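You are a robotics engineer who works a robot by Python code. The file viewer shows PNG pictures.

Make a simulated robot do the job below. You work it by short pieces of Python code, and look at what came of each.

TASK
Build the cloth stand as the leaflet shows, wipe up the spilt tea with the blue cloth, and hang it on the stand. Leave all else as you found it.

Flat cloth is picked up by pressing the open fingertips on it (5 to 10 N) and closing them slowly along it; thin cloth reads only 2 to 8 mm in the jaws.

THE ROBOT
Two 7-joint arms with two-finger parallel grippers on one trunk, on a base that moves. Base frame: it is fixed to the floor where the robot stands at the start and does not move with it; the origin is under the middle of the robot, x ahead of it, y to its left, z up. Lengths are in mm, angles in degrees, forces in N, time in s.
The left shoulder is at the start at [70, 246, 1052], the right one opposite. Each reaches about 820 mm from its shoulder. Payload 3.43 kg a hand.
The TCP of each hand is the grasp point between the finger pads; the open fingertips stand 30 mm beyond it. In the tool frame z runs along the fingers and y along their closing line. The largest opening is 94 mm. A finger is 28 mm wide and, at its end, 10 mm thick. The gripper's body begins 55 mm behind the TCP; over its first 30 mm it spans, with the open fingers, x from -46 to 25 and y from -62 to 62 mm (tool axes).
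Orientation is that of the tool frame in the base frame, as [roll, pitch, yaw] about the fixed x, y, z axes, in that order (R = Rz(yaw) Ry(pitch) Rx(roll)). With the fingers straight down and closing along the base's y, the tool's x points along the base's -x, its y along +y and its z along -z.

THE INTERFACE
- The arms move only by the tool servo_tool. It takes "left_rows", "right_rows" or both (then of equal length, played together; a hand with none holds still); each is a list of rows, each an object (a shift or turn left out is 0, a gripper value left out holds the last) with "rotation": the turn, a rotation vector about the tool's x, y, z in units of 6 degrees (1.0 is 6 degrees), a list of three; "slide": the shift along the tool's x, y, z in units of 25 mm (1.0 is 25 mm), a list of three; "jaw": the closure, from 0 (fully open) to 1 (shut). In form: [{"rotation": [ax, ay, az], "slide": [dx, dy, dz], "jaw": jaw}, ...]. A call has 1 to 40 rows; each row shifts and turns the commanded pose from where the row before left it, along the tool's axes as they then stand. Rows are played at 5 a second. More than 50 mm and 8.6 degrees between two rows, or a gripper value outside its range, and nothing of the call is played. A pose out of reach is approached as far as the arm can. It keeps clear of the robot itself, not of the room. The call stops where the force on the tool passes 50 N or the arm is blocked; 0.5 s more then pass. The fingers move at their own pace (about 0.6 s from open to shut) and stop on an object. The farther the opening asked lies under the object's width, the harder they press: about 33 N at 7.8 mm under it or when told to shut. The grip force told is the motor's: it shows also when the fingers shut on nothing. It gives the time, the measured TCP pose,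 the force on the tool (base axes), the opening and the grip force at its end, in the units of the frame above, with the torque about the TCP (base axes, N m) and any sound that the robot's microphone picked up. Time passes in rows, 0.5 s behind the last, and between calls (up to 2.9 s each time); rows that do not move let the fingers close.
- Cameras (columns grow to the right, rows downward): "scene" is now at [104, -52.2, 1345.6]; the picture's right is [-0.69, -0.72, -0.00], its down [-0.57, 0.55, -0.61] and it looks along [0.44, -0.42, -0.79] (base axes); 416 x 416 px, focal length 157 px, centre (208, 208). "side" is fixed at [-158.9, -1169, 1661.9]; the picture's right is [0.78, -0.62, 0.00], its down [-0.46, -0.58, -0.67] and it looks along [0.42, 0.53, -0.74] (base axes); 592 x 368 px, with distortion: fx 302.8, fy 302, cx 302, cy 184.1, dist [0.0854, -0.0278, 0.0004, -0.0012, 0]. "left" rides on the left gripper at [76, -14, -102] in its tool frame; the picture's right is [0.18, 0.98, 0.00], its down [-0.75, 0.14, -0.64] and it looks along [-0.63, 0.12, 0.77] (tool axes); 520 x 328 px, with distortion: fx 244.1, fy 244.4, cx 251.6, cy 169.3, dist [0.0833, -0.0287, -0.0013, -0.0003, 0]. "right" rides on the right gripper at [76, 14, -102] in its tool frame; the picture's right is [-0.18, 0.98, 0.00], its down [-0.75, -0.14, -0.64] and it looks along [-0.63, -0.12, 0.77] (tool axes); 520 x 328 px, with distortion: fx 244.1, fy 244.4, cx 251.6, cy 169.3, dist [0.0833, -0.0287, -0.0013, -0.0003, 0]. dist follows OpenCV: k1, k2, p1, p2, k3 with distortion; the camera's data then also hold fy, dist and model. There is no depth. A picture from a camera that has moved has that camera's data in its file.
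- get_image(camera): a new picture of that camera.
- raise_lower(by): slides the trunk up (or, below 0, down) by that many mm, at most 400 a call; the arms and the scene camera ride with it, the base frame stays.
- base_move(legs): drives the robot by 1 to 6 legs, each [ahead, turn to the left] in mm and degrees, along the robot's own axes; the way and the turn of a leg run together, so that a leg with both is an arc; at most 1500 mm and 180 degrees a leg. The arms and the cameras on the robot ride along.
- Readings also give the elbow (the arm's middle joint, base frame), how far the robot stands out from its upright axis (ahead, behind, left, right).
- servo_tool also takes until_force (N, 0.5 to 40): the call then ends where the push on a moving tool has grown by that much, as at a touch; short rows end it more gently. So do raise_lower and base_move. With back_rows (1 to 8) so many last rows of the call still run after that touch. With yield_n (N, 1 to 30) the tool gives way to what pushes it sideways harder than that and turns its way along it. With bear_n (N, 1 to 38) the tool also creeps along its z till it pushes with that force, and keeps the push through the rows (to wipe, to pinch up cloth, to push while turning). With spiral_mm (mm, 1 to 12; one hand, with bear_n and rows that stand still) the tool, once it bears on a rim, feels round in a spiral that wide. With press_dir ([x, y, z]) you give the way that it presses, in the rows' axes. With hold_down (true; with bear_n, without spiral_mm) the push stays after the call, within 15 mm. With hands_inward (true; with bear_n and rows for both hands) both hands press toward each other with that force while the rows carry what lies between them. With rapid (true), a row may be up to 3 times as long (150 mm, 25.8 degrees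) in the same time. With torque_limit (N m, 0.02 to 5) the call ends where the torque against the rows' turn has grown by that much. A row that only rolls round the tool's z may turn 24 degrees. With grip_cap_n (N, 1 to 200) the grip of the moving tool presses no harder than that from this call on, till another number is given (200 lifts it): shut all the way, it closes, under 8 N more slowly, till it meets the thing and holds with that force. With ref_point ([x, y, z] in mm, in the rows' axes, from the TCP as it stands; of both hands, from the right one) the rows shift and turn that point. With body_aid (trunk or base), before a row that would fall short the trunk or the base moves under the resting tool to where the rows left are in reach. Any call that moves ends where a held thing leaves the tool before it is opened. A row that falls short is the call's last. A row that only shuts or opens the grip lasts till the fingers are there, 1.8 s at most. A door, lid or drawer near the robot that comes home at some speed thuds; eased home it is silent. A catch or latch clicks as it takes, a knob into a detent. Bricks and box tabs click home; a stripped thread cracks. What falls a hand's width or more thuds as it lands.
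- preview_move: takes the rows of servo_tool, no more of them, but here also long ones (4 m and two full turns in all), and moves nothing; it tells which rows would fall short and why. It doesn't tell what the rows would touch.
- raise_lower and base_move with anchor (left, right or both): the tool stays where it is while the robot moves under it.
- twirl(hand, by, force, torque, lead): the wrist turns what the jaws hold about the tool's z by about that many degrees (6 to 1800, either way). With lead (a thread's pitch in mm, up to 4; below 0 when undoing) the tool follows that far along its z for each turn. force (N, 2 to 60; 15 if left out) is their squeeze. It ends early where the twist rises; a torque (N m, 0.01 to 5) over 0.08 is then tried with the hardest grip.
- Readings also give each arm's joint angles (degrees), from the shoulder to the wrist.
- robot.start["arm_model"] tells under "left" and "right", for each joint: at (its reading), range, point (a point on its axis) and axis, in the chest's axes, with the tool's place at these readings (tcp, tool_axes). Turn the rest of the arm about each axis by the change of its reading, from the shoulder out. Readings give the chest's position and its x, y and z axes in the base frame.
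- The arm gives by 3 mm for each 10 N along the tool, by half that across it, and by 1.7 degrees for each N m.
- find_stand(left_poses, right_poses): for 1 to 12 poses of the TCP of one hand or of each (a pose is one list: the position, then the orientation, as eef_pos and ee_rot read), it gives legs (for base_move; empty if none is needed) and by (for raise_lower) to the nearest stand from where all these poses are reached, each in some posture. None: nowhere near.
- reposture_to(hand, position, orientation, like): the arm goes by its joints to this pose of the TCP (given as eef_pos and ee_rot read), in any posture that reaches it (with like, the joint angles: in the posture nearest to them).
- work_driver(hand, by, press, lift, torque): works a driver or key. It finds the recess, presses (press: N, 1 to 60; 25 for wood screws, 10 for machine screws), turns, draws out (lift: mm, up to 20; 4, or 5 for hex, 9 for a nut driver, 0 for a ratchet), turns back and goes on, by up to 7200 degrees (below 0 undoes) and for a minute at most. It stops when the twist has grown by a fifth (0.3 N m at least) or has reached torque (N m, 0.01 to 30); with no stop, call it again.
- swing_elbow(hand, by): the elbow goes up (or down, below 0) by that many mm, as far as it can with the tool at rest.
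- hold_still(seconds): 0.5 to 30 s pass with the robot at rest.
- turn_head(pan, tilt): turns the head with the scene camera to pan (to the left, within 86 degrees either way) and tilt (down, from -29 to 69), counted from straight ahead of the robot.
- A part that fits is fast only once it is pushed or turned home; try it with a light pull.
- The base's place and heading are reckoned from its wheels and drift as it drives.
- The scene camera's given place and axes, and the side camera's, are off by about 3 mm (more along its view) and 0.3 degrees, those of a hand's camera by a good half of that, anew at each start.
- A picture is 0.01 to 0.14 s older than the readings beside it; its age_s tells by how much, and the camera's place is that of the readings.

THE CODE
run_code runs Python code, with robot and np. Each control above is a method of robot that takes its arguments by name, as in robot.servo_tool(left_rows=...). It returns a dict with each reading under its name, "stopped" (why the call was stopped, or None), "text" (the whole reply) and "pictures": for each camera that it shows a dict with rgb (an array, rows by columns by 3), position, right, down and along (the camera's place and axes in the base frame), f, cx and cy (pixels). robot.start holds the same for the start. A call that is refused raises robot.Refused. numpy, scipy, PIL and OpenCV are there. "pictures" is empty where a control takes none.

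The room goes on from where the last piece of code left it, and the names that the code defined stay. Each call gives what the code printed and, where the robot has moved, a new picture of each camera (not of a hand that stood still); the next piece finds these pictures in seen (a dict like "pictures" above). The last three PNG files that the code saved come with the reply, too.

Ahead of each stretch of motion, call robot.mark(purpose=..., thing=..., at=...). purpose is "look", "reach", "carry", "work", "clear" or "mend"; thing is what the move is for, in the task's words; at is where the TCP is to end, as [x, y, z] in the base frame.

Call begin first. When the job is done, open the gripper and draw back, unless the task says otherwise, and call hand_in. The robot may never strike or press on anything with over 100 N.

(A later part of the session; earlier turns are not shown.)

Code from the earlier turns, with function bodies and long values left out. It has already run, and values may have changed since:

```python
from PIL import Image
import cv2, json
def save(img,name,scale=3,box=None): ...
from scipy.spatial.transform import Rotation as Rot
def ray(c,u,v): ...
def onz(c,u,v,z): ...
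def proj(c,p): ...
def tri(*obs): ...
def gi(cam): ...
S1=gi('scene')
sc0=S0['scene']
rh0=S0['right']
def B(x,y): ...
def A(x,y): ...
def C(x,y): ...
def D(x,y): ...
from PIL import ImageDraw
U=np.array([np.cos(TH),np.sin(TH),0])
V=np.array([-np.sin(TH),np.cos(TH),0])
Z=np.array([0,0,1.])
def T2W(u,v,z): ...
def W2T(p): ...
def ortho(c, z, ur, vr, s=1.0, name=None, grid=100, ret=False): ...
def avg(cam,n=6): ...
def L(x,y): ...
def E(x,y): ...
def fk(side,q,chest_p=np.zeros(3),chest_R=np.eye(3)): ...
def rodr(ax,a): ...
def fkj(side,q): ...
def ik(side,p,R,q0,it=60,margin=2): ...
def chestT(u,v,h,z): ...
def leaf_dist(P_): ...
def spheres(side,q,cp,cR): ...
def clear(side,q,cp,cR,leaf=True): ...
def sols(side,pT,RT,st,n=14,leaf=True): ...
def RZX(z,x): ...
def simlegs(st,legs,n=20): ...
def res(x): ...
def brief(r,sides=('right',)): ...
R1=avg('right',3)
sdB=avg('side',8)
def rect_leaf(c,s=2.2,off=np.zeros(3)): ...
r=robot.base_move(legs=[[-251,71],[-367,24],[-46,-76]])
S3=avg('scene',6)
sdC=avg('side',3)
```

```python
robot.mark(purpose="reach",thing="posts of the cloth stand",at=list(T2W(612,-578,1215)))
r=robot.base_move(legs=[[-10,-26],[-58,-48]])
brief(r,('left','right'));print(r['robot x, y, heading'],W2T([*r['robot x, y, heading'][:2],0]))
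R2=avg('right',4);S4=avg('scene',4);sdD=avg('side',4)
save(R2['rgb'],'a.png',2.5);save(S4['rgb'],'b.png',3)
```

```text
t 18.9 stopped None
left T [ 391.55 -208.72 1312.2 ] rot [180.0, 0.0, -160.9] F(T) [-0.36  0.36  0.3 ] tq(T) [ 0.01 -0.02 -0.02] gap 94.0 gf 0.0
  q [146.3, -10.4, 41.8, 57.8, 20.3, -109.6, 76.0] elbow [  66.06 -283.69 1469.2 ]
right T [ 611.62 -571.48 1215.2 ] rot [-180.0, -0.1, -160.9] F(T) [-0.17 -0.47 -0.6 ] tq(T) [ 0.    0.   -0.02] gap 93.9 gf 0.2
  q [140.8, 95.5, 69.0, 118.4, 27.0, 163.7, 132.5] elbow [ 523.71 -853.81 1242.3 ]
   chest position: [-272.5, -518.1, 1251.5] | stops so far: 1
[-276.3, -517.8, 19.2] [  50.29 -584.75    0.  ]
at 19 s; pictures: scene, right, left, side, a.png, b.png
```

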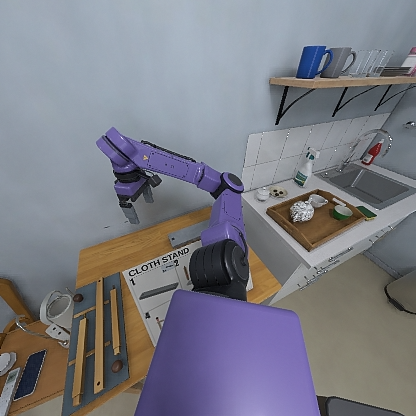

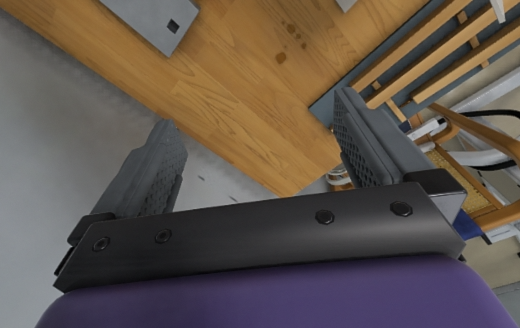

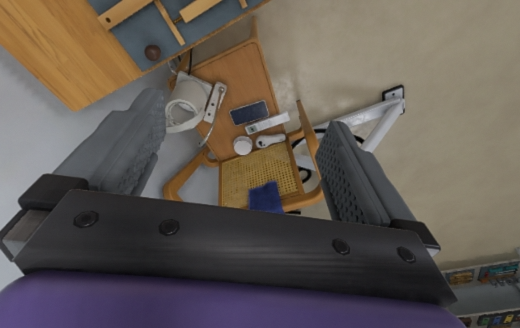

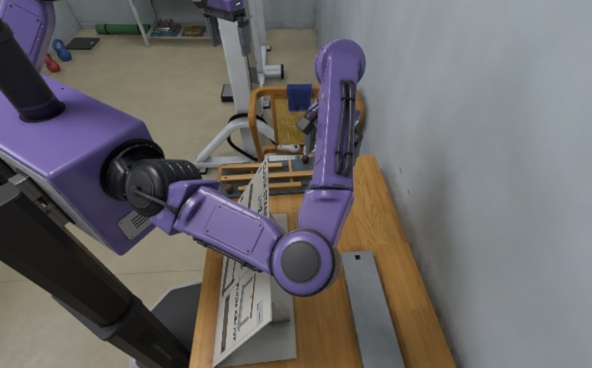

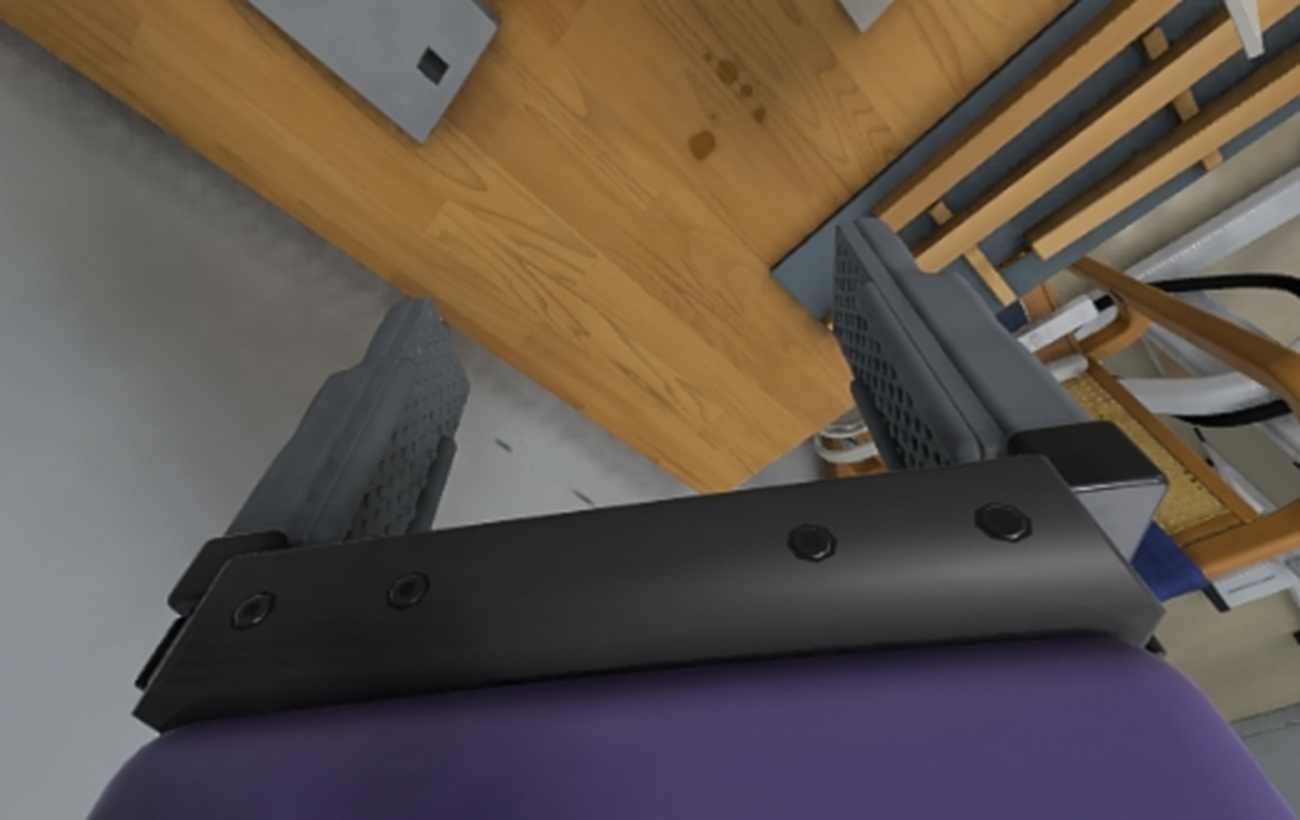

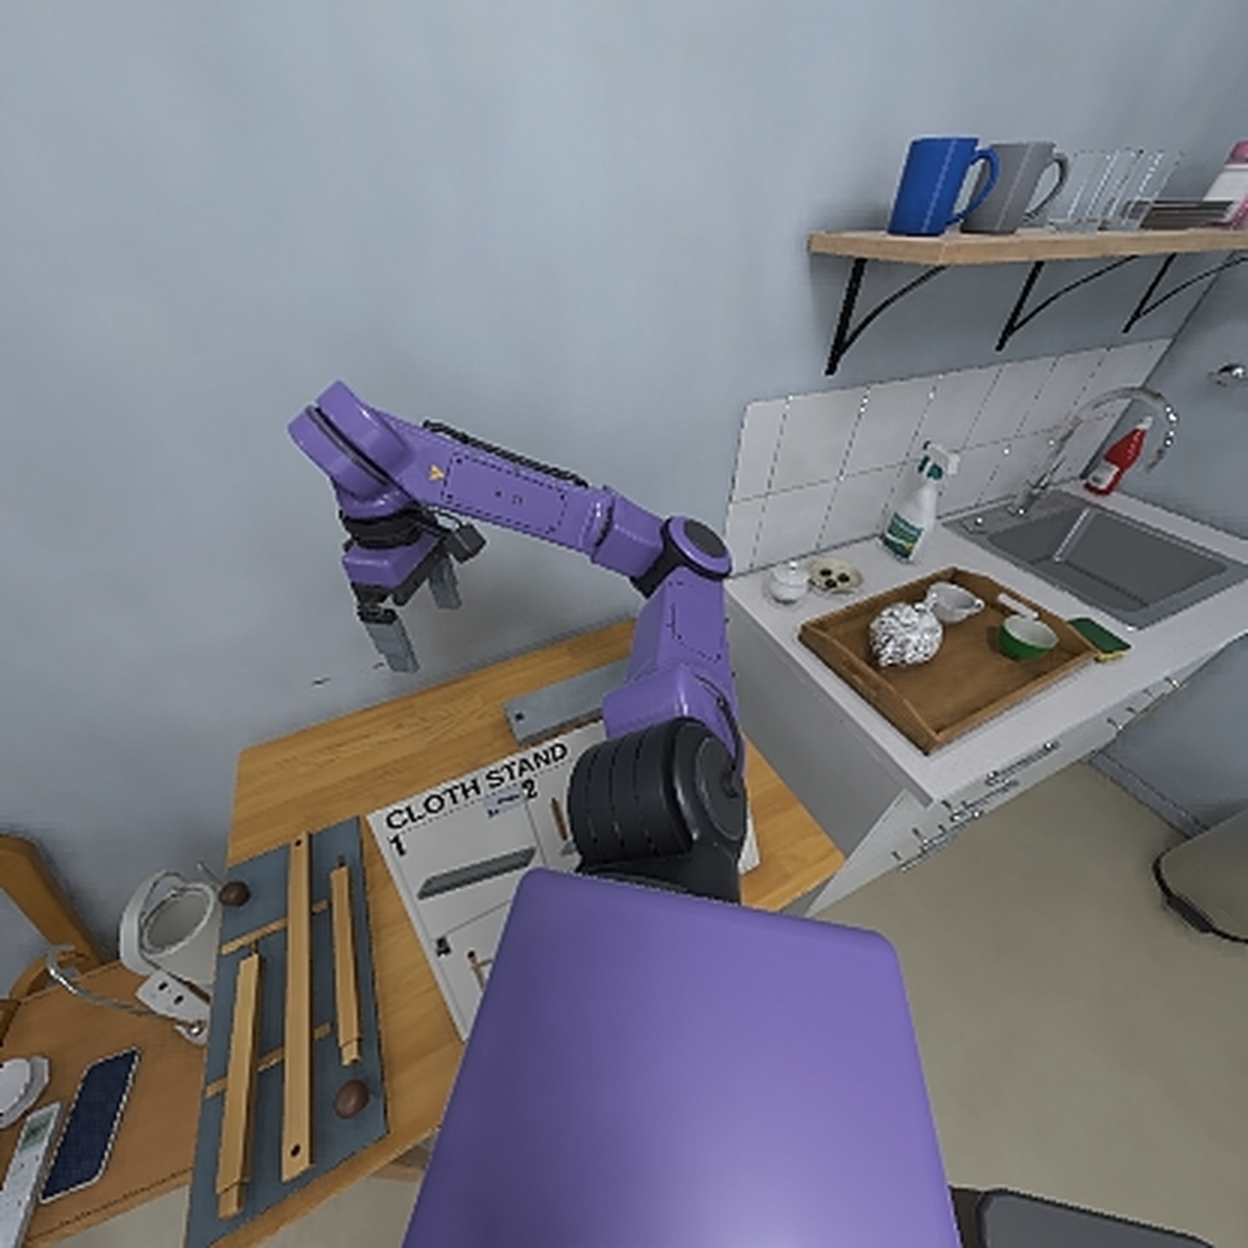

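```python
L2=avg('left',4)
def tile(ims,name,ax=1):
    Image.fromarray(np.concatenate([np.array(i) for i in ims],ax)).save(name)
tile([ortho(c,888,(260,680),(-400,-180),2.2,grid=50) for c in (S4,L2,R2)],'a.png')
tile([ortho(c,888,(260,680),(-400,-180),2.2,grid=50) for c in (sdB,rh0,R1)],'b.png')
tile([ortho(c,875,(630,790),(-760,-600),3.2,grid=20) for c in (R2,S4,sdB)],'c.png')
```

```text
at 19 s; pictures: a.png, b.png, c.png
```

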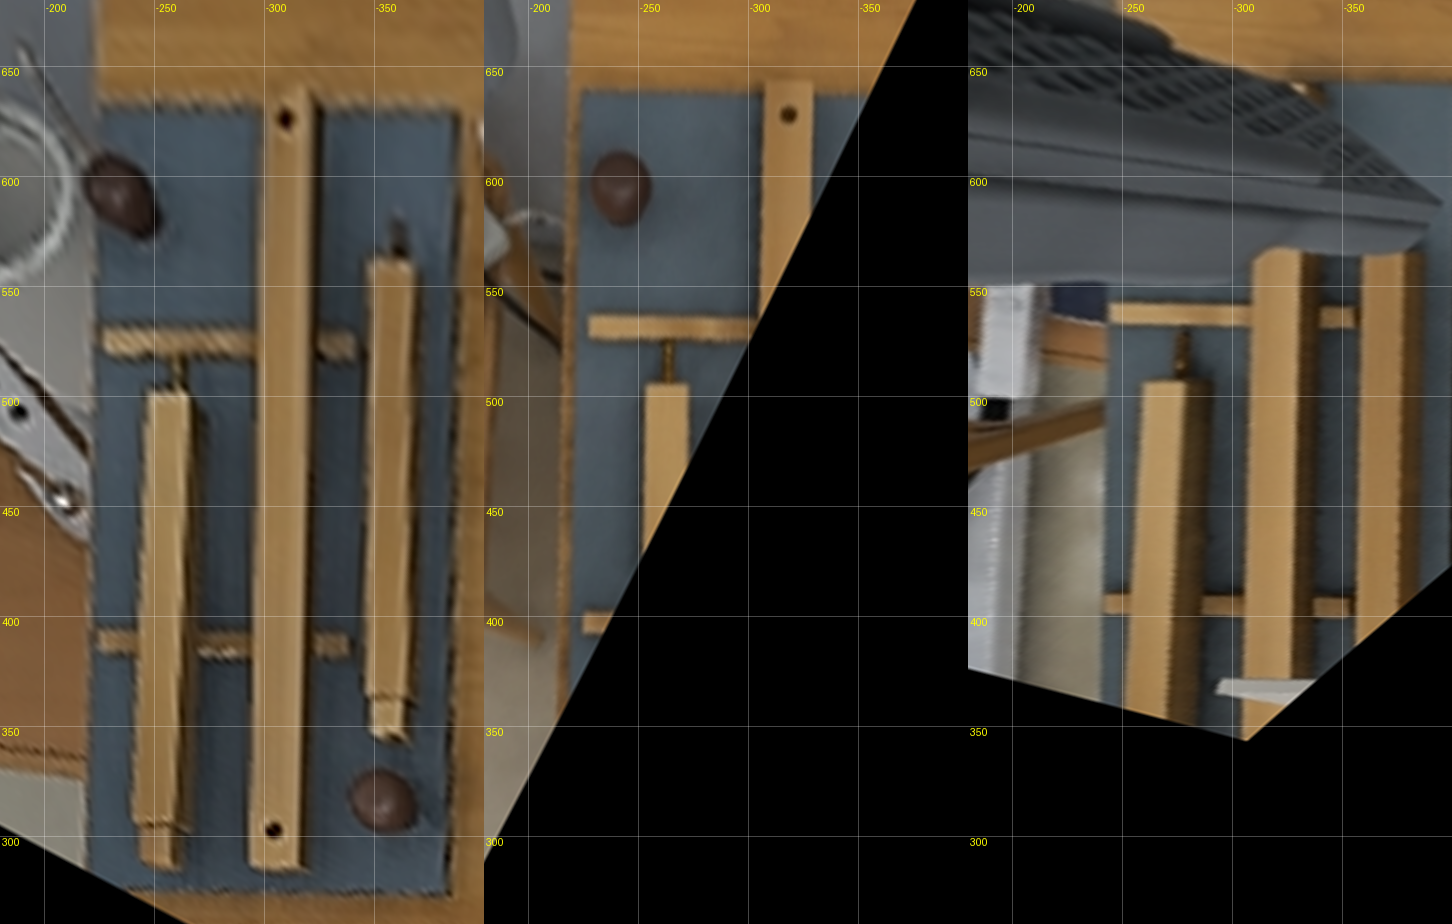

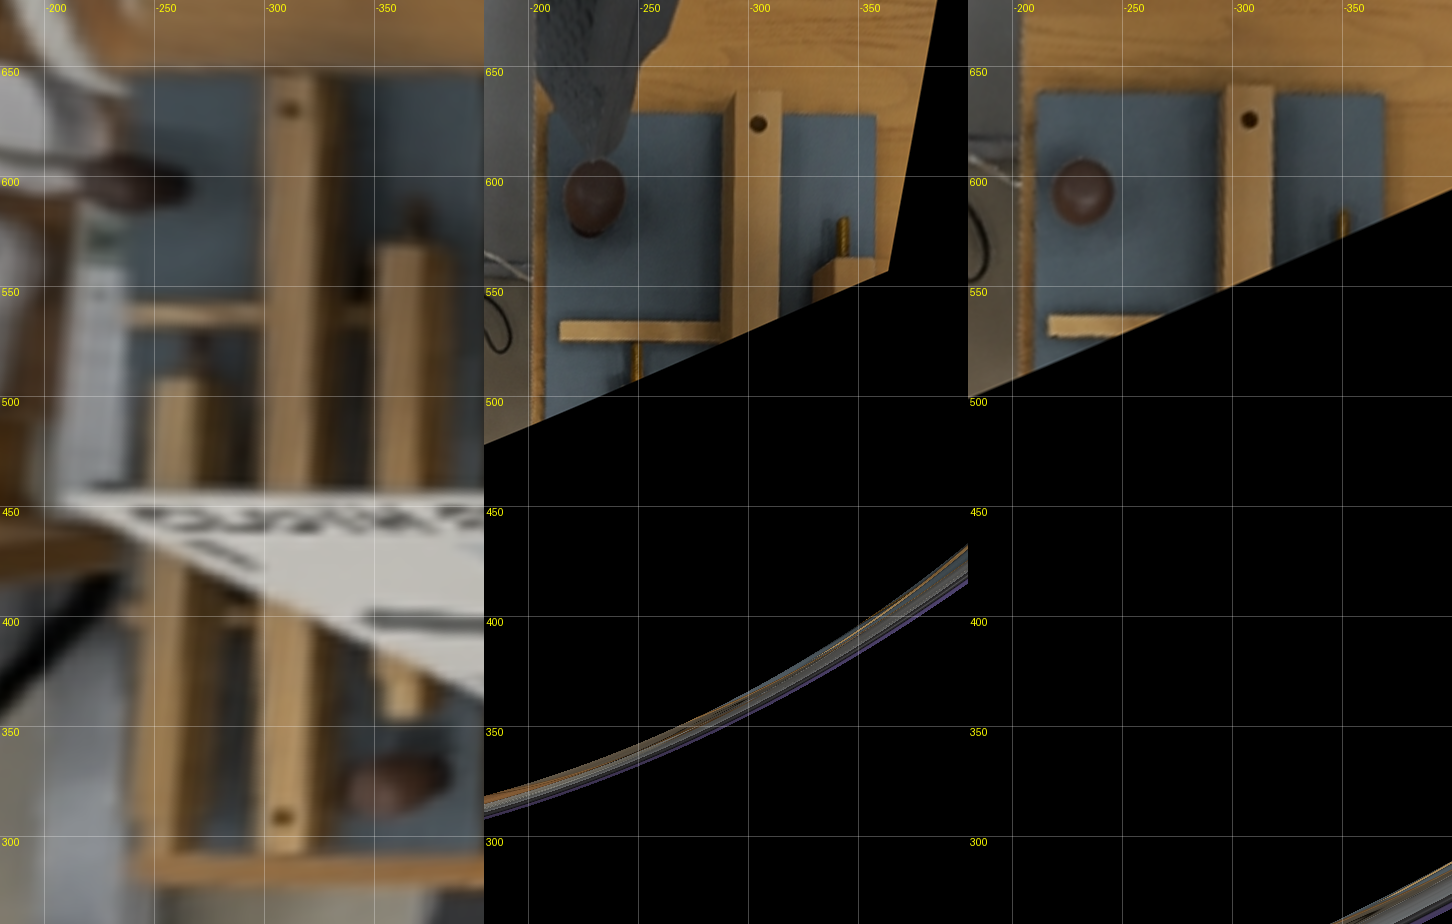

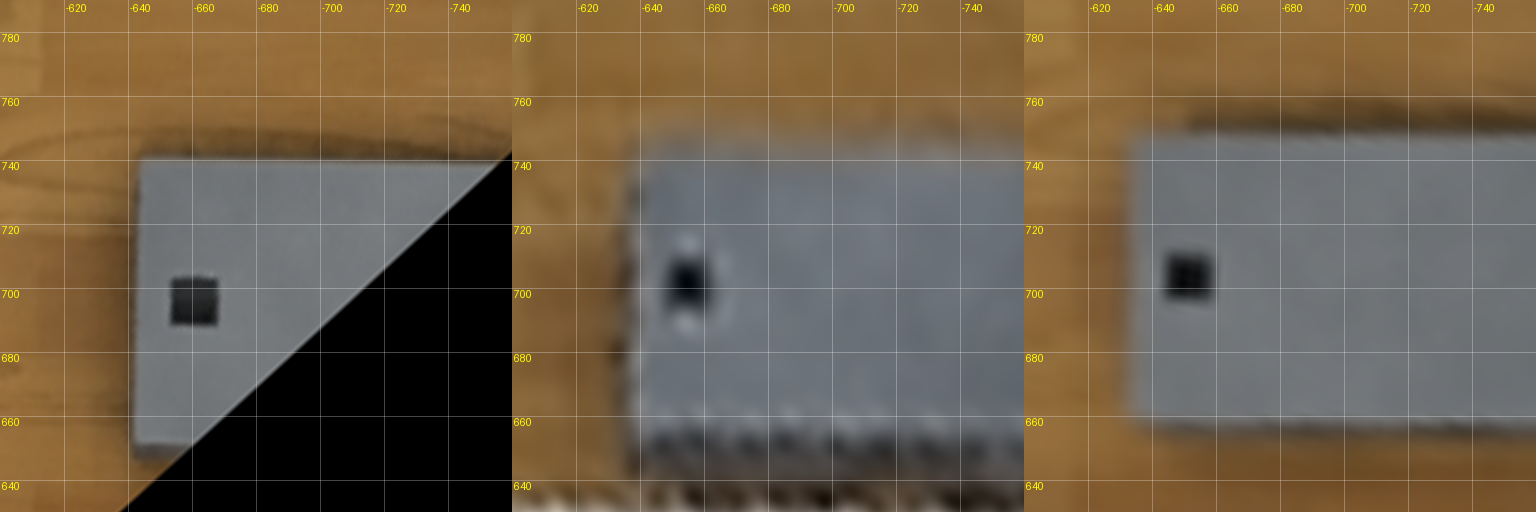

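```python
from scipy.spatial.transform import Slerp
RT=np.c_[U,V,Z]   # table axes in base frame
last=r
def pose(side='right',rr=None):
    rr=rr or last
    return W2T(rr[side+'_eef_pos']),RT.T@Rot.from_euler('xyz',rr[side+'_ee_rot'],degrees=True).as_matrix()
def chest(rr=None):
    rr=rr or last
    return W2T(rr['chest position']),RT.T@np.array(rr['chest axes']).T
def path(wps,side='right',step=35,rstep=7,start=None,blend=True,ease=True):
    # wps: list of (p,R) in table frame; returns list of poses per row
    p0,R0=start or pose(side)
    Ps=[p0]+[np.array(w[0],float) for w in wps];Rs=[R0]
    for w in wps: Rs.append(Rs[-1] if w[1] is None else w[1])
    dp=[];dR=[]
    for i in range(len(wps)):
        a=np.degrees(Rot.from_matrix(Rs[i].T@Rs[i+1]).magnitude());d=np.linalg.norm(Ps[i+1]-Ps[i])
        n=max(2,int(np.ceil(max(d/step,a/rstep)*10)))
        sl=Slerp([0,1],Rot.from_matrix([Rs[i],Rs[i+1]]))
        for s in (np.arange(n)+1)/n: dp.append(Ps[i]+(Ps[i+1]-Ps[i])*s);dR.append(sl(s).as_matrix())
    dp=np.array([p0]+dp);dR=[R0]+dR;N=len(dp)
    if blend and len(wps)>1:
        sm=dp.copy()
        for i in range(N):
            k=min(10,i,N-1-i);sm[i]=dp[i-k:i+k+1].mean(0)
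        dp=sm
    n=max(1,int(np.ceil((N-1)/10)))
    if ease and n>=3:
        w=np.ones(n+1);w[0]=w[-1]=.5;s=np.cumsum(w)/w.sum()
    else: s=(np.arange(n)+1)/n
    out=[]
    for x in s*(N-1):
        i=min(int(x),N-2);f=x-i
        out.append((dp[i]*(1-f)+dp[i+1]*f,dR[i]@Rot.from_rotvec(f*Rot.from_matrix(dR[i].T@dR[i+1]).as_rotvec()).as_matrix()))
    return out
def rows_of(ps,side='right',gap=None,start=None):
    p,R=start or pose(side);rows=[]
    for i,(p1,R1) in enumerate(ps):
        row={'slide':(R.T@(p1-p)/25).tolist(),'rotation':(np.degrees(Rot.from_matrix(R.T@R1).as_rotvec())/6).tolist()}
        if gap is not None: row['jaw']=float(np.clip(1-gap/94,0,1))
        rows.append(row);p,R=p1,R1
    return rows
def sim(ps,side='right',q=None,verbose=True):
    cp,cR=chest();q=np.array(last[side+'_joint angles'] if q is None else q,float);cl=[]
    for i,(p,R) in enumerate(ps):
        q1=ik(side,cR.T@(p-cp),cR.T@R,q)
        if q1 is None: print('row',i,'no ik');return None
        dq=np.abs(q1-q).max();q=q1;c=clear(side,q,cp,cR);cl.append(c)
        if verbose and (i%3==0 or i==len(ps)-1):print(i,p.round(),q.round(),'elb',(cR@fkj(side,q)[2][3]+cp).round(),'clr',round(c),'dq',round(dq))
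    return q
def go(wps,side='right',gap=None,step=35,rstep=7,hold=0,**kw):
    global last
    rows=rows_of(path(wps,side,step,rstep),side,gap)+[{} for _ in range(hold)]
    last=robot.servo_tool(**{side+'_rows':rows},**kw);brief(last,(side,));cp,cR=chest()
    print('   clearance',round(clear(side,last[side+'_joint angles'],cp,cR)));return last
def mark(purpose,thing,p): robot.mark(purpose=purpose,thing=thing,at=[float(x) for x in T2W(*p)])
cp,cR=chest();print(cp,pose(),cR@fkj('right',last['right_joint angles'])[0]+cp)
stN=(cp[0],cp[1],52.2,cp[2])
def tiltR(al,h): # fingers tilted al from straight down toward horizontal h, camera on the upper side
    a=np.radians(al);h=np.array(h,float);return RZX(np.sin(a)*h-np.cos(a)*Z,h)
for nm,p,R in [('B45',(421,-366,890),tiltR(45,(-1,0,0))),('B35',(421,-366,890),tiltR(35,(-1,0,0))),('A45',(363,-260,895),tiltR(45,(-1,0,0))),
   ('H1-v',(696,-640,960),RZX((0,-1,-1),(0,1,-1))),('H2-v',(690,-960,960),RZX((0,-1,-1),(0,1,-1))),('H1+v',(696,-680,960),RZX((0,1,-1),(0,-1,-1))),('H2+v',(690,-1000,960),RZX((0,1,-1),(0,-1,-1)))]:
    print(nm)
    for c,q in sols('right',p,R,stN,30)[:6]: print('  ',round(c),q.round(),(cR@fkj('right',q)[2][3]+cp).round())
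ps=path([((500,-366,1050),tiltR(45,(-1,0,0)))]);sim(ps)
print(robot.preview_move(right_rows=rows_of(ps))['text'])
```

```text
[  53.64 -582.93 1251.5 ] (array([ 611.62, -571.48, 1215.2 ]), array([[-0.61, -0.79, -0.  ],
       [-0.79,  0.61, -0.  ],
       [ 0.  , -0.  , -1.  ]])) [ 611.4  -569.99 1216.7 ]
B45
   47 [  78.   51.   68.   95.  110.   74. -127.] [ 576. -653. 1199.]
   47 [  95.   44.   45.   95.  131.   64. -135.] [ 575. -616. 1249.]
   47 [ 96.  43.  42.  95. -12. -63.  78.] [ 574. -611. 1255.]
   47 [111.  15.   9.  95.  37. -61.  44.] [ 513. -507. 1327.]
   47 [103.  35.  31.  95.   1. -60.  68.] [ 563. -581. 1283.]
   47 [102.  37.  34.  95.  -2. -60.  71.] [ 567. -589. 1275.]
B35
   43 [115. -19. -14. 101.  82. -70.  24.] [ 382. -418. 1343.]
   43 [116. -16. -11. 101.  78. -67.  25.] [ 395. -425. 1347.]
   42 [116. -14. -10. 101.  75. -65.  25.] [ 403. -429. 1350.]
   42 [116. -14. -10. 101.  75. -65.  25.] [ 403. -429. 1350.]
   42 [117. -12.  -8. 101.  72. -63.  26.] [ 411. -434. 1352.]
   41 [117.  -8.  -5. 101.  66. -60.  28.] [ 425. -443. 1356.]
A45
   52 [100.  14.  33.  80.  17. -61.  70.] [ 510. -489. 1276.]
   52 [108. -14.  -0.  80.  72. -75.  47.] [ 403. -417. 1311.]
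   52 [104.   8.  24.  80.  31. -62.  62.] [ 487. -468. 1293.]
   52 [108. -14.   1.  80.  71. -74.  47.] [ 407. -419. 1311.]
   52 [103.   8.  25.  80.  29. -62.  63.] [ 490. -471. 1291.]
   52 [101.  13.  31.  80.  19. -61.  69.] [ 506. -485. 1279.]
H1-v
   99 [129.  51.   3.  95.  73.  97. -47.] [ 566. -689. 1345.]
   99 [125.  23. -17.  95. -28. -69. 169.] [ 529. -570. 1379.]
   99 [129.  42.  -4.  95.  86.  87. -46.] [ 558. -651. 1364.]
   99 [109.  -6. -42.  95.  20. -56. 131.] [ 456. -451. 1323.]
   99 [125.  23. -17.  95. -28. -69. 169.] [ 529. -570. 1379.]
   99 [125.  24. -17.  95. -29. -70. 170.] [ 530. -573. 1379.]
H2-v
   99 [-32. 130. 122.  99.  91.  43. -49.] [ 541. -745. 1384.]
   99 [156.  53. -60.  98.  83.  49. -49.] [ 533. -770. 1386.]
   99 [154.  52. -60.  99. -70. -48. 156.] [ 534. -765. 1386.]
   99 [167.  57. -64.  99.  74.  57. -51.] [ 519. -803. 1383.]
   99 [136.  45. -56.  99. -57. -34. 147.] [ 553. -704. 1375.]
   99 [135.  45. -56.  98. 107.  33. -51.] [ 554. -701. 1374.]
H1+v
   99 [ 154.   52.  -57.   98.   71.  -67. -133.] [ 535. -763. 1385.]
   99 [ 116.   34.  -56.   98.  117. -100. -131.] [ 564. -624. 1337.]
   99 [ 168.   57.  -62.   98.   56.  -59. -128.] [ 520. -804. 1380.]
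   99 [ 128.   40.  -55.   98.  101.  -88. -135.] [ 559. -669. 1364.]
   99 [ 114.   33.  -56.   98.  119. -102. -130.] [ 564. -618. 1332.]
   99 [ 142.   47.  -55.   98. -138.   75.    3.] [ 548. -723. 1381.]
H2+v
0 [ 606. -561. 1207.] [143.  94.  64. 118.  33. 159. 140.] elb [ 528. -847. 1248.] clr 70 dq 8
3 [ 573. -500. 1157.] [ 56.  79. 141. 113.  43. 153. 170.] elb [ 557. -794. 1231.] clr 69 dq 79
row 4 no ik
right hand would fall short: row 6, 7, 8, 9, 10, 11 (row 6: joint 3, 6, 7 at its end (1 is at the shoulder); short by 20.0 mm and 5.0 degrees; another posture of the arm reaches the last pose; with body_aid the robot looks for a place from which the rows are in reach)
at 19 s; pictures: scene, side
```

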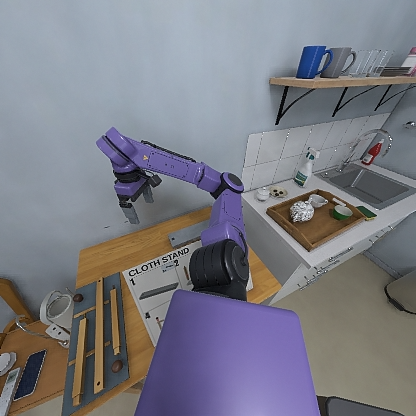

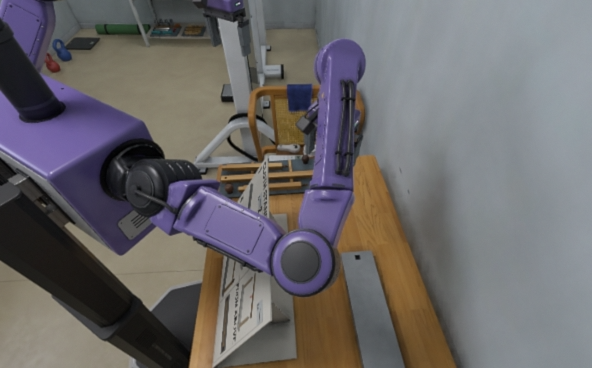

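```python
def jsim(q1,side='right',n=10):
    cp,cR=chest();q0=np.array(last[side+'_joint angles'])
    for s in np.linspace(0,1,n+1):
        q=q0+(np.array(q1)-q0)*s;t,R,pts,_=fkj(side,q)
        tip=cR@(t+30*R[:,2])+cp
        print(round(s,1),'tip',tip.round(),'elb',(cR@pts[3]+cp).round(),'wr',(cR@pts[5]+cp).round(),'clr',round(clear(side,q,cp,cR)),'tipleaf',leaf_dist(tip[None])[0].round())
def ikT(p,R,q0,side='right'):
    cp,cR=chest();return ik(side,cR.T@(np.array(p,float)-cp),cR.T@R,q0)
RB=tiltR(45,(-1,0,0));hov=np.array((550,-366,1030.))
for q0 in ([112,30,20,95,10,-70,60],[112,35,25,95,140,70,-140]):
    q=ikT(hov,RB,q0);print(q.round());jsim(q)
    RH=RZX((0,-1,-1),(0,1,-1))
    ps=path([((421,-366,890),RB)],start=(hov,RB));q2=sim(ps,q=q)
    ps=path([((440,-366,940),RB),((620,-400,1000),None),((696,-640,1020),RH),((696,-640,950),RH)],start=(np.array((421,-366,890.)),RB));sim(ps,q=q2)
```

```text
[123.  35.  18.  82.  22. -93.  74.]
0.0 tip [ 611. -570. 1187.] elb [ 525. -851. 1245.] wr [ 611. -570. 1407.] clr 66 tipleaf 159.0
0.1 tip [ 700. -543. 1181.] elb [ 537. -834. 1265.] wr [ 624. -533. 1387.] clr 88 tipleaf 240.0
0.2 tip [ 772. -493. 1192.] elb [ 547. -814. 1284.] wr [ 634. -499. 1364.] clr 102 tipleaf 312.0
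0.3 tip [ 815. -423. 1209.] elb [ 555. -791. 1301.] wr [ 642. -469. 1338.] clr 105 tipleaf 360.0
0.4 tip [ 823. -342. 1219.] elb [ 560. -767. 1316.] wr [ 649. -444. 1309.] clr 93 tipleaf 387.0
0.5 tip [ 794. -266. 1212.] elb [ 564. -742. 1329.] wr [ 656. -423. 1280.] clr 96 tipleaf 391.0
0.6 tip [ 737. -210. 1183.] elb [ 566. -715. 1339.] wr [ 661. -406. 1251.] clr 121 tipleaf 372.0
0.7 tip [ 664. -191. 1137.] elb [ 565. -688. 1348.] wr [ 667. -393. 1224.] clr 132 tipleaf 333.0
0.8 tip [ 594. -214. 1082.] elb [ 563. -660. 1354.] wr [ 673. -382. 1200.] clr 135 tipleaf 278.0
0.9 tip [ 545. -277. 1035.] elb [ 558. -632. 1358.] wr [ 679. -374. 1180.] clr 131 tipleaf 211.0
1.0 tip [ 529. -366. 1009.] elb [ 550. -604. 1360.] wr [ 684. -366. 1164.] clr 122 tipleaf 141.0
0 [ 539. -366. 1018.] [122.  35.  18.  84.  21. -89.  72.] elb [ 551. -602. 1358.] clr 116 dq 3
3 [ 475. -366.  948.] [116.  32.  20.  92.  16. -71.  65.] elb [ 552. -581. 1334.] clr 87 dq 6
6 [ 421. -366.  890.] [107.  28.  23.  95.  13. -58.  59.] elb [ 549. -555. 1302.] clr 47 dq 2
0 [ 427. -366.  905.] [110.  29.  22.  96.  14. -60.  60.] elb [ 550. -561. 1313.] clr 58 dq 3
3 [ 499. -377.  960.] [117.  34.  18.  90.  16. -76.  65.] elb [ 555. -593. 1339.] clr 83 dq 6
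6 [ 593. -395.  991.] [116.  37.  17.  74.  22. -96.  69.] elb [ 562. -606. 1328.] clr 96 dq 7
9 [ 629. -429. 1002.] [124.  38.   9.  77.  17. -92.  76.] elb [ 557. -622. 1355.] clr 80 dq 5
12 [ 642. -470. 1006.] [134.  34.  -3.  87.   9. -80.  87.] elb [ 538. -627. 1396.] clr 99 dq 4
15 [ 655. -511. 1009.] [139.  26. -13.  95.   4. -70.  98.] elb [ 513. -609. 1426.] clr 117 dq 4
18 [ 668. -552. 1013.] [138.  16. -21.  99.   1. -64. 111.] elb [ 488. -573. 1438.] clr 130 dq 4
21 [ 681. -593. 1016.] [133.   7. -28. 101.   1. -60. 124.] elb [ 468. -531. 1428.] clr 129 dq 5
24 [ 694. -633. 1016.] [125.   0. -35.  99.   3. -61. 139.] elb [ 460. -492. 1396.] clr 120 dq 5
27 [ 696. -640.  950.] [113.   2. -33.  94.   3. -56. 144.] elb [ 482. -479. 1342.] clr 89 dq 3
[ 120.   41.   26.   82.  139.   94. -157.]
0.0 tip [ 611. -570. 1187.] elb [ 525. -851. 1245.] wr [ 611. -570. 1407.] clr 66 tipleaf 159.0
0.1 tip [ 603. -552. 1171.] elb [ 536. -835. 1263.] wr [ 625. -537. 1389.] clr 86 tipleaf 144.0
0.2 tip [ 592. -534. 1154.] elb [ 545. -817. 1280.] wr [ 636. -506. 1368.] clr 100 tipleaf 129.0
0.3 tip [ 580. -516. 1137.] elb [ 553. -797. 1295.] wr [ 646. -478. 1343.] clr 108 tipleaf 113.0
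0.4 tip [ 568. -498. 1120.] elb [ 559. -775. 1308.] wr [ 654. -453. 1317.] clr 116 tipleaf 99.0
0.5 tip [ 555. -480. 1103.] elb [ 564. -752. 1319.] wr [ 661. -432. 1289.] clr 104 tipleaf 87.0
0.6 tip [ 543. -460. 1085.] elb [ 567. -727. 1328.] wr [ 667. -413. 1261.] clr 93 tipleaf 80.0
0.7 tip [ 534. -439. 1068.] elb [ 569. -702. 1335.] wr [ 672. -398. 1234.] clr 87 tipleaf 83.0
0.8 tip [ 528. -417. 1049.] elb [ 568. -675. 1340.] wr [ 677. -386. 1208.] clr 87 tipleaf 95.0
0.9 tip [ 526. -392. 1029.] elb [ 566. -649. 1342.] wr [ 681. -376. 1185.] clr 98 tipleaf 115.0
1.0 tip [ 529. -366. 1009.] elb [ 561. -623. 1343.] wr [ 684. -366. 1164.] clr 122 tipleaf 141.0
0 [ 539. -366. 1018.] [ 119.   41.   27.   84.  140.   91. -155.] elb [ 562. -622. 1340.] clr 116 dq 3
3 [ 475. -366.  948.] [ 112.   39.   29.   92.  145.   73. -148.] elb [ 566. -606. 1313.] clr 87 dq 6
6 [ 421. -366.  890.] [ 103.   36.   31.   94.  148.   60. -143.] elb [ 564. -583. 1281.] clr 47 dq 2
0 [ 427. -366.  905.] [ 105.   37.   31.   96.  148.   62. -143.] elb [ 565. -588. 1291.] clr 59 dq 3
3 [ 499. -377.  960.] [ 114.   41.   27.   90.  143.   77. -151.] elb [ 567. -618. 1318.] clr 83 dq 6
6 [ 593. -395.  991.] [ 113.   42.   24.   74.  137.   97. -166.] elb [ 569. -622. 1316.] clr 96 dq 7
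9 [ 629. -429. 1002.] [ 122.   44.   17.   77.  133.   94. -154.] elb [ 566. -644. 1340.] clr 80 dq 8
12 [ 642. -470. 1006.] [ 134.   44.    7.   87.  128.   83. -131.] elb [ 554. -665. 1375.] clr 99 dq 7
15 [ 655. -511. 1009.] [ 141.   39.   -3.   94.  125.   76. -110.] elb [ 537. -663. 1406.] clr 117 dq 7
18 [ 668. -552. 1013.] [143.  32. -11.  99. 122.  72. -91.] elb [ 519. -642. 1428.] clr 130 dq 6
21 [ 681. -593. 1016.] [141.  24. -17. 101. 120.  70. -74.] elb [ 506. -609. 1435.] clr 129 dq 6
24 [ 694. -633. 1016.] [134.  18. -21.  99. 118.  71. -58.] elb [ 502. -573. 1421.] clr 120 dq 5
27 [ 696. -640.  950.] [122.  21. -19.  94. 119.  66. -50.] elb [ 527. -556. 1370.] clr 89 dq 3
at 19 s; pictures: none, as the robot has not moved
```

```python
def repost(p,R,like,side='right'):
    global last
    last=robot.reposture_to(hand=side,position=[float(x) for x in T2W(*p)],orientation=[float(x) for x in Rot.from_matrix(RT@R).as_euler('xyz',degrees=True)],like=[float(x) for x in like])
    brief(last,(side,));cp,cR=chest();print('   clearance',round(clear(side,last[side+'_joint angles'],cp,cR)))
hov=np.array((540,-364,1015.))
q=ikT(hov,RB,[116,44,31,84,136,90,-152]);print(q)
mark("reach","first post",hov)
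repost(hov,RB,q)
R3=avg('right',4)
save(R3['rgb'],'a.png',2.5)
```

```text
[ 116.36   43.16   31.25   83.29  135.42   91.39 -152.97]
t 24.2 stopped None
right T [ 539.99 -363.31 1016.2 ] rot [-179.9, -45.2, 147.0] F(T) [ 0.17  0.47 -0.6 ] tq(T) [-0.01  0.04 -0.01] gap 93.9 gf 0.0
  q [114.9, 44.4, 33.9, 82.9, 133.0, 92.4, -152.0] elbow [ 568.38 -629.38 1321.9 ]
   chest position: [-273.3, -518.7, 1251.6] | stops so far: 1
   clearance 118
at 24 s; pictures: scene, right, side, a.png
```

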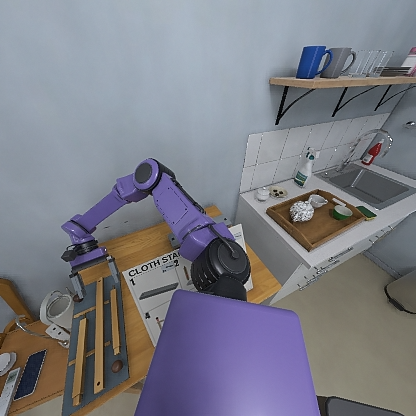

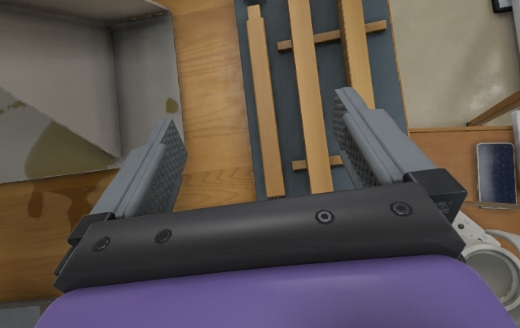

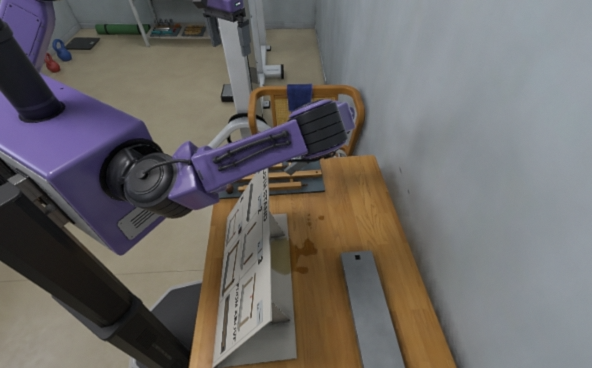

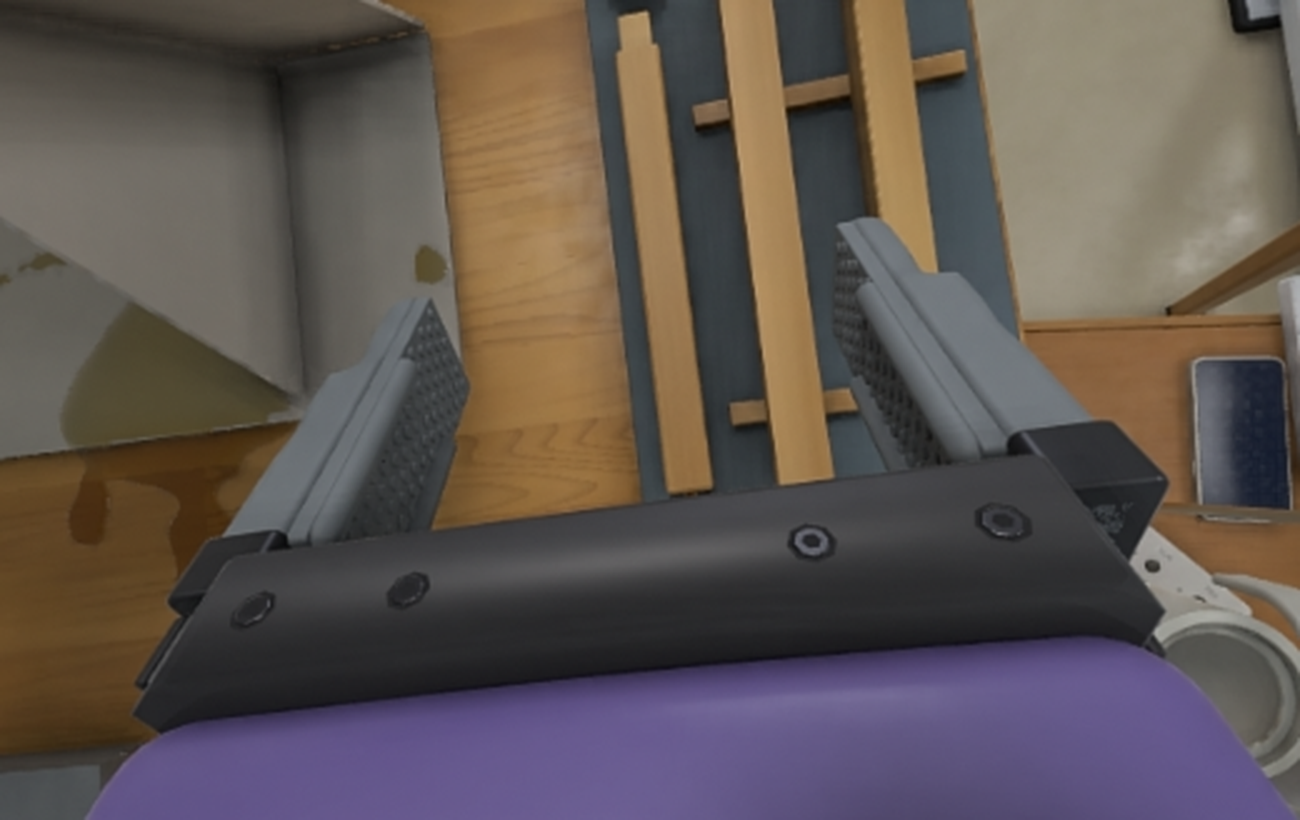

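```python
tile([ortho(c,878,(330,590),(-400,-240),3.8,grid=20) for c in (R3,R2)],'a.png')
ortho(R3,854,(300,700),(-760,-360),2.6,'b.png',grid=50)
print(W2T(R3['position']),W2T(R2['position']),W2T(L2['position']),W2T(S4['position']))
```

```text
[ 557.92 -348.69 1141.2 ] [ 553.49 -622.23 1318.8 ] [ 355.95 -278.94 1415.1 ] [ 158.24 -582.61 1558.7 ]
at 24 s; pictures: a.png, b.png
```

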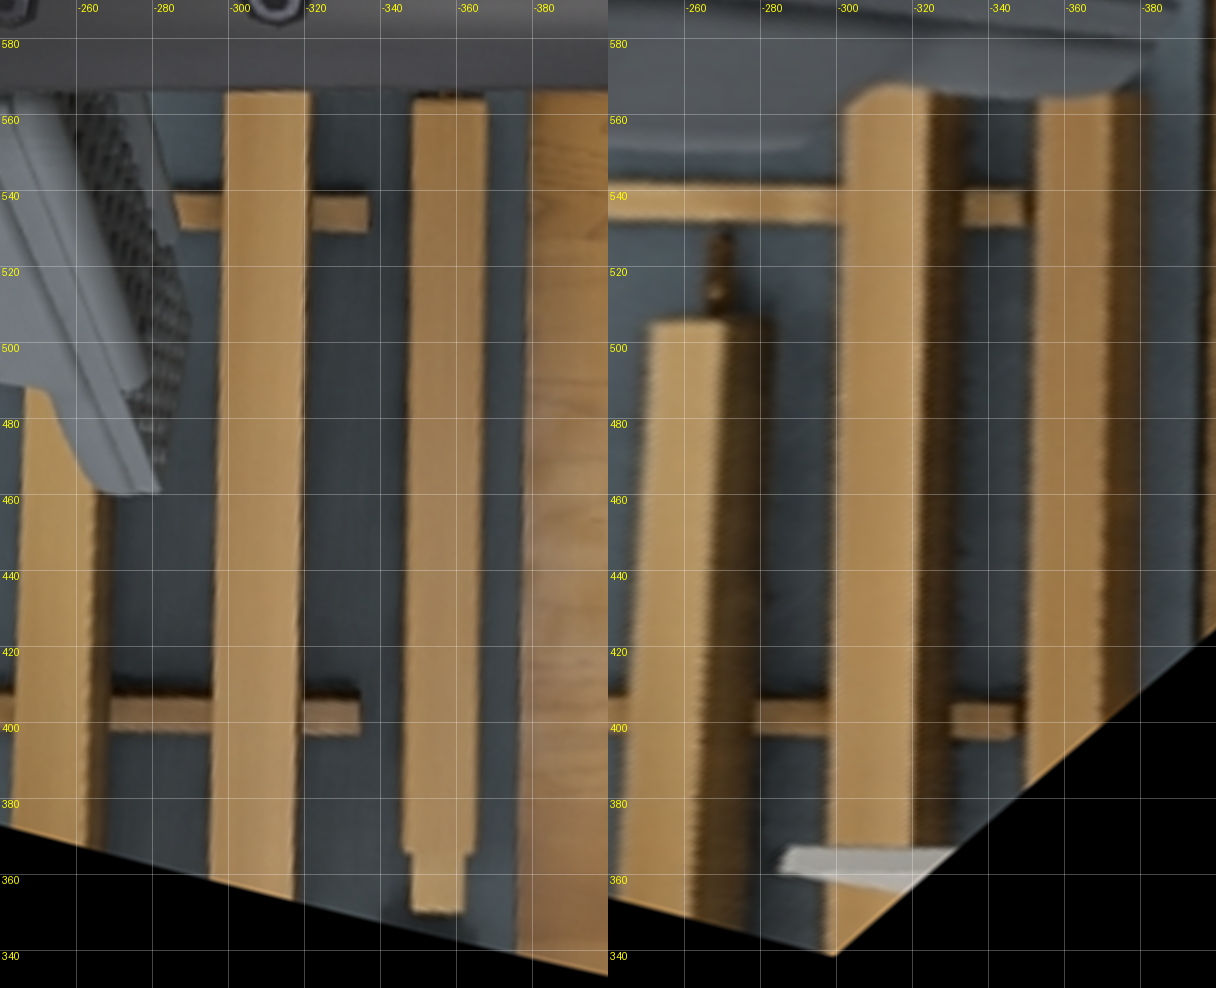

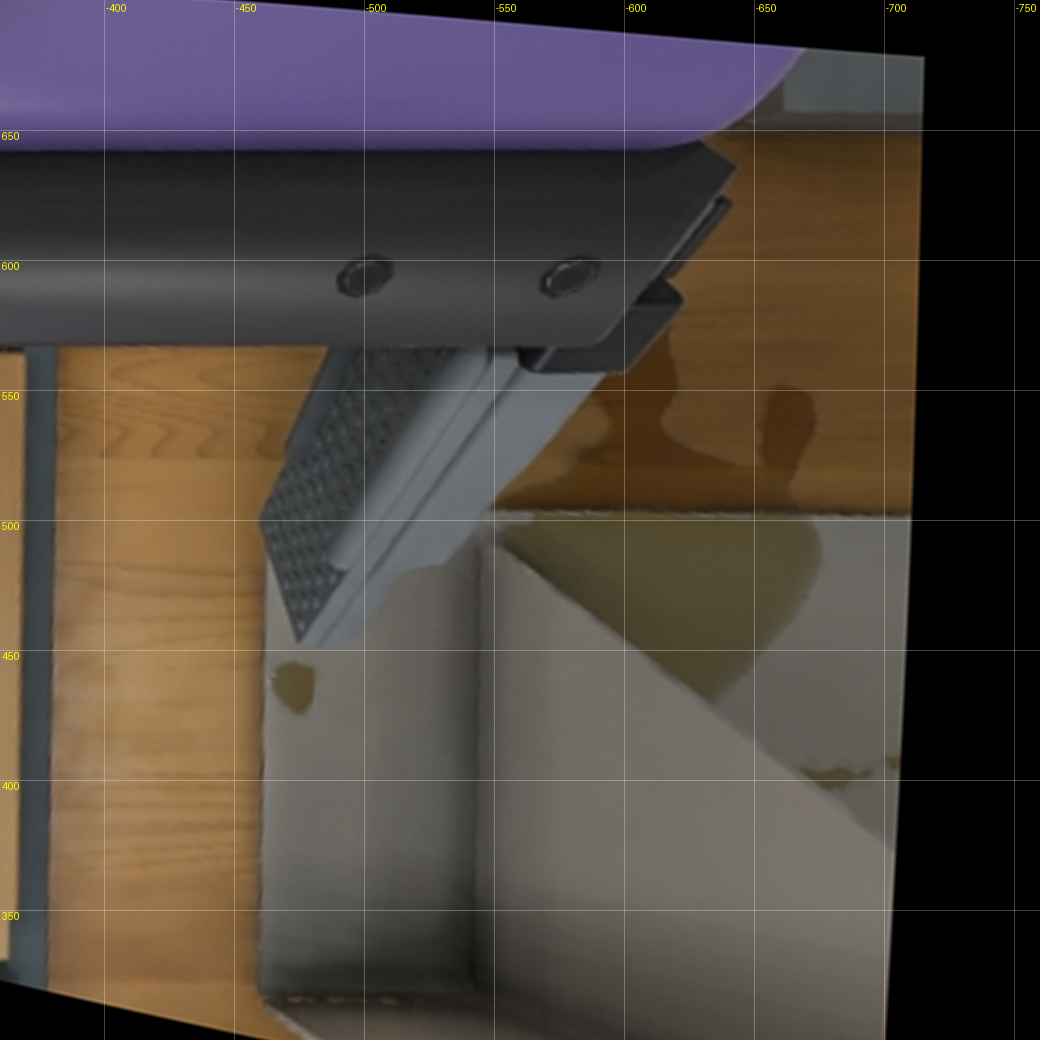

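```python
def toolcam(c,rr=None,side='right'):
    p,R=pose(side,rr);Rb=RT@R;pb=T2W(*p);d=dict(c)
    d['position']=Rb.T@(c['position']-pb)
    for k in ('right','down','along'):d[k]=Rb.T@c[k]
    return d
tc=toolcam(R3);print(tc['position'],tc['right'],tc['down'],tc['along'])
def overlay(c,pts,name,scale=4,box=None,lines=()):
    box=box or (0,0,c['rgb'].shape[1],c['rgb'].shape[0])
    im=Image.fromarray(c['rgb']).crop(box);im=im.resize((int(im.width*scale),int(im.height*scale)),Image.LANCZOS);d=ImageDraw.Draw(im)
    px=(proj(c,pts)+.5-np.array(box[:2]))*scale if len(pts) else []
    for x,y in px:d.line([(x-4,y),(x+4,y)],fill=(255,0,0));d.line([(x,y-4),(x,y+4)],fill=(255,0,0))
    for a,b in lines:d.line([tuple(px[a]),tuple(px[b])],fill=(0,255,0))
    if name: im.save(name)
    return im
pts=[(x,y,z) for y in (-47,47) for x in (-14,14) for z in (30,0)]+[(14,-57,30),(14,57,30)]
overlay(tc,pts,'a.png',5,(130,60,400,220));print(proj(tc,pts))
print(proj(tc,[(-8.3+L*.707,0,24.3+L*.707) for L in (60,77,90,100)]))
```

```text
[  76.06   14.45 -100.83] [-0.18  0.98 -0.  ] [-0.75 -0.14 -0.64] [-0.63 -0.12  0.77]
[[185.87 157.88]
 [175.08 189.61]
 [168.8  120.83]
 [153.41 150.41]
 [329.43 135.65]
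 [343.32 166.22]
 [330.73  92.4 ]
 [346.85 119.29]
 [152.72 123.42]
 [349.97  88.76]]
[[241.03  51.42]
 [237.53  25.13]
 [234.87   5.08]
 [232.83 -10.3 ]]
at 24 s; pictures: a.png
```

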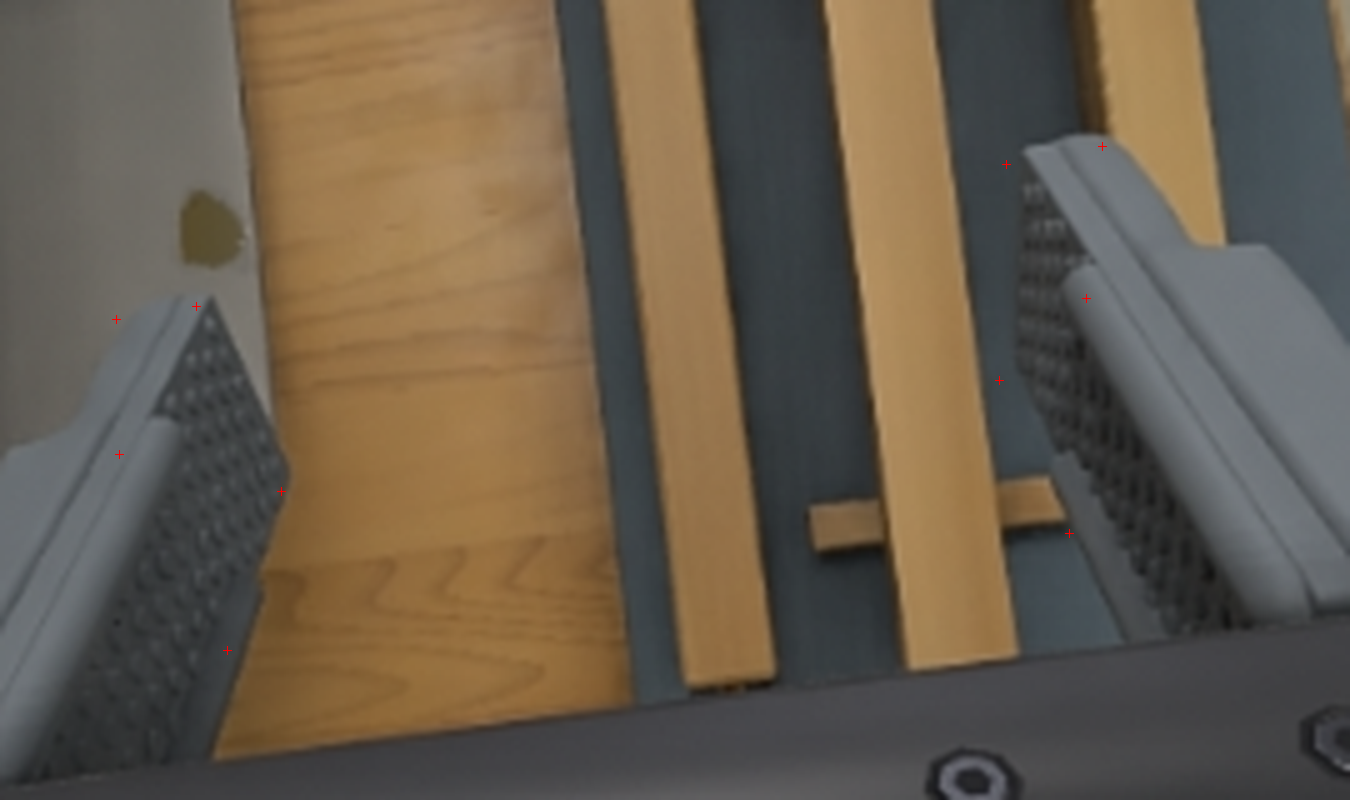

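```python
o,d=ray(tc,383-2.9,109+3.4);print('finger step',o+d*((14-o[0])/d[0]))
CN=np.array([76,14,-102.]);CT=np.array([74.8,12.35,-102.2])
def hcam(n=4,side='right'):
    c=avg(side,n);p,R=pose(side);Rb=RT@R;pb=T2W(*p)
    c['position']=.5*(c['position']+pb+Rb@CN)+Rb@(CT-CN);c['tcp']=.5*(p+W2T(c['position']-Rb@CT))*2-p;c['R']=R
    return c
YAW=-0.93;RY=Rot.from_euler('z',YAW,degrees=True).as_matrix()
RB=RY@tiltR(45,(-1,0,0));gB=np.array((431,-359,889.))
pre=gB+np.array((18,0,34.))
mark("reach","first post",gB)
sim(path([(pre,RB)]))
go([(pre,RB)],gap=31)
R4=hcam();save(R4['rgb'],'a.png',2.5)
ortho(R4,876,(330,500),(-400,-290),5,'b.png',grid=10)
```

```text
finger step [14.   61.39  1.02]
0 [ 529. -363. 1005.] [ 114.   44.   34.   85.  134.   89. -150.] elb [ 570. -631. 1318.] clr 111 dq 3
3 [ 460. -360.  935.] [ 106.   42.   36.   92.  139.   71. -142.] elb [ 571. -613. 1290.] clr 84 dq 6
4 [ 449. -359.  923.] [ 104.   41.   37.   93.  139.   68. -140.] elb [ 571. -609. 1284.] clr 75 dq 3
t 25.7 stopped None
right T [ 448.96 -361.02  920.4 ] rot [179.8, -45.0, 146.4] F(T) [-0.05  0.08 -0.6 ] tq(T) [-0.02 -0.01 -0.02] gap 30.7 gf 0.0
  q [103.7, 41.5, 36.8, 93.1, 139.2, 67.7, -140.5] elbow [ 571.74 -608.47 1282.7 ]
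   right joints allow a turn about the tool's z of: [320.0, -40.0] | chest position: [-273.2, -518.9, 1251.8] | stops so far: 1
   clearance 74
at 26 s; pictures: scene, right, side, a.png, b.png
```

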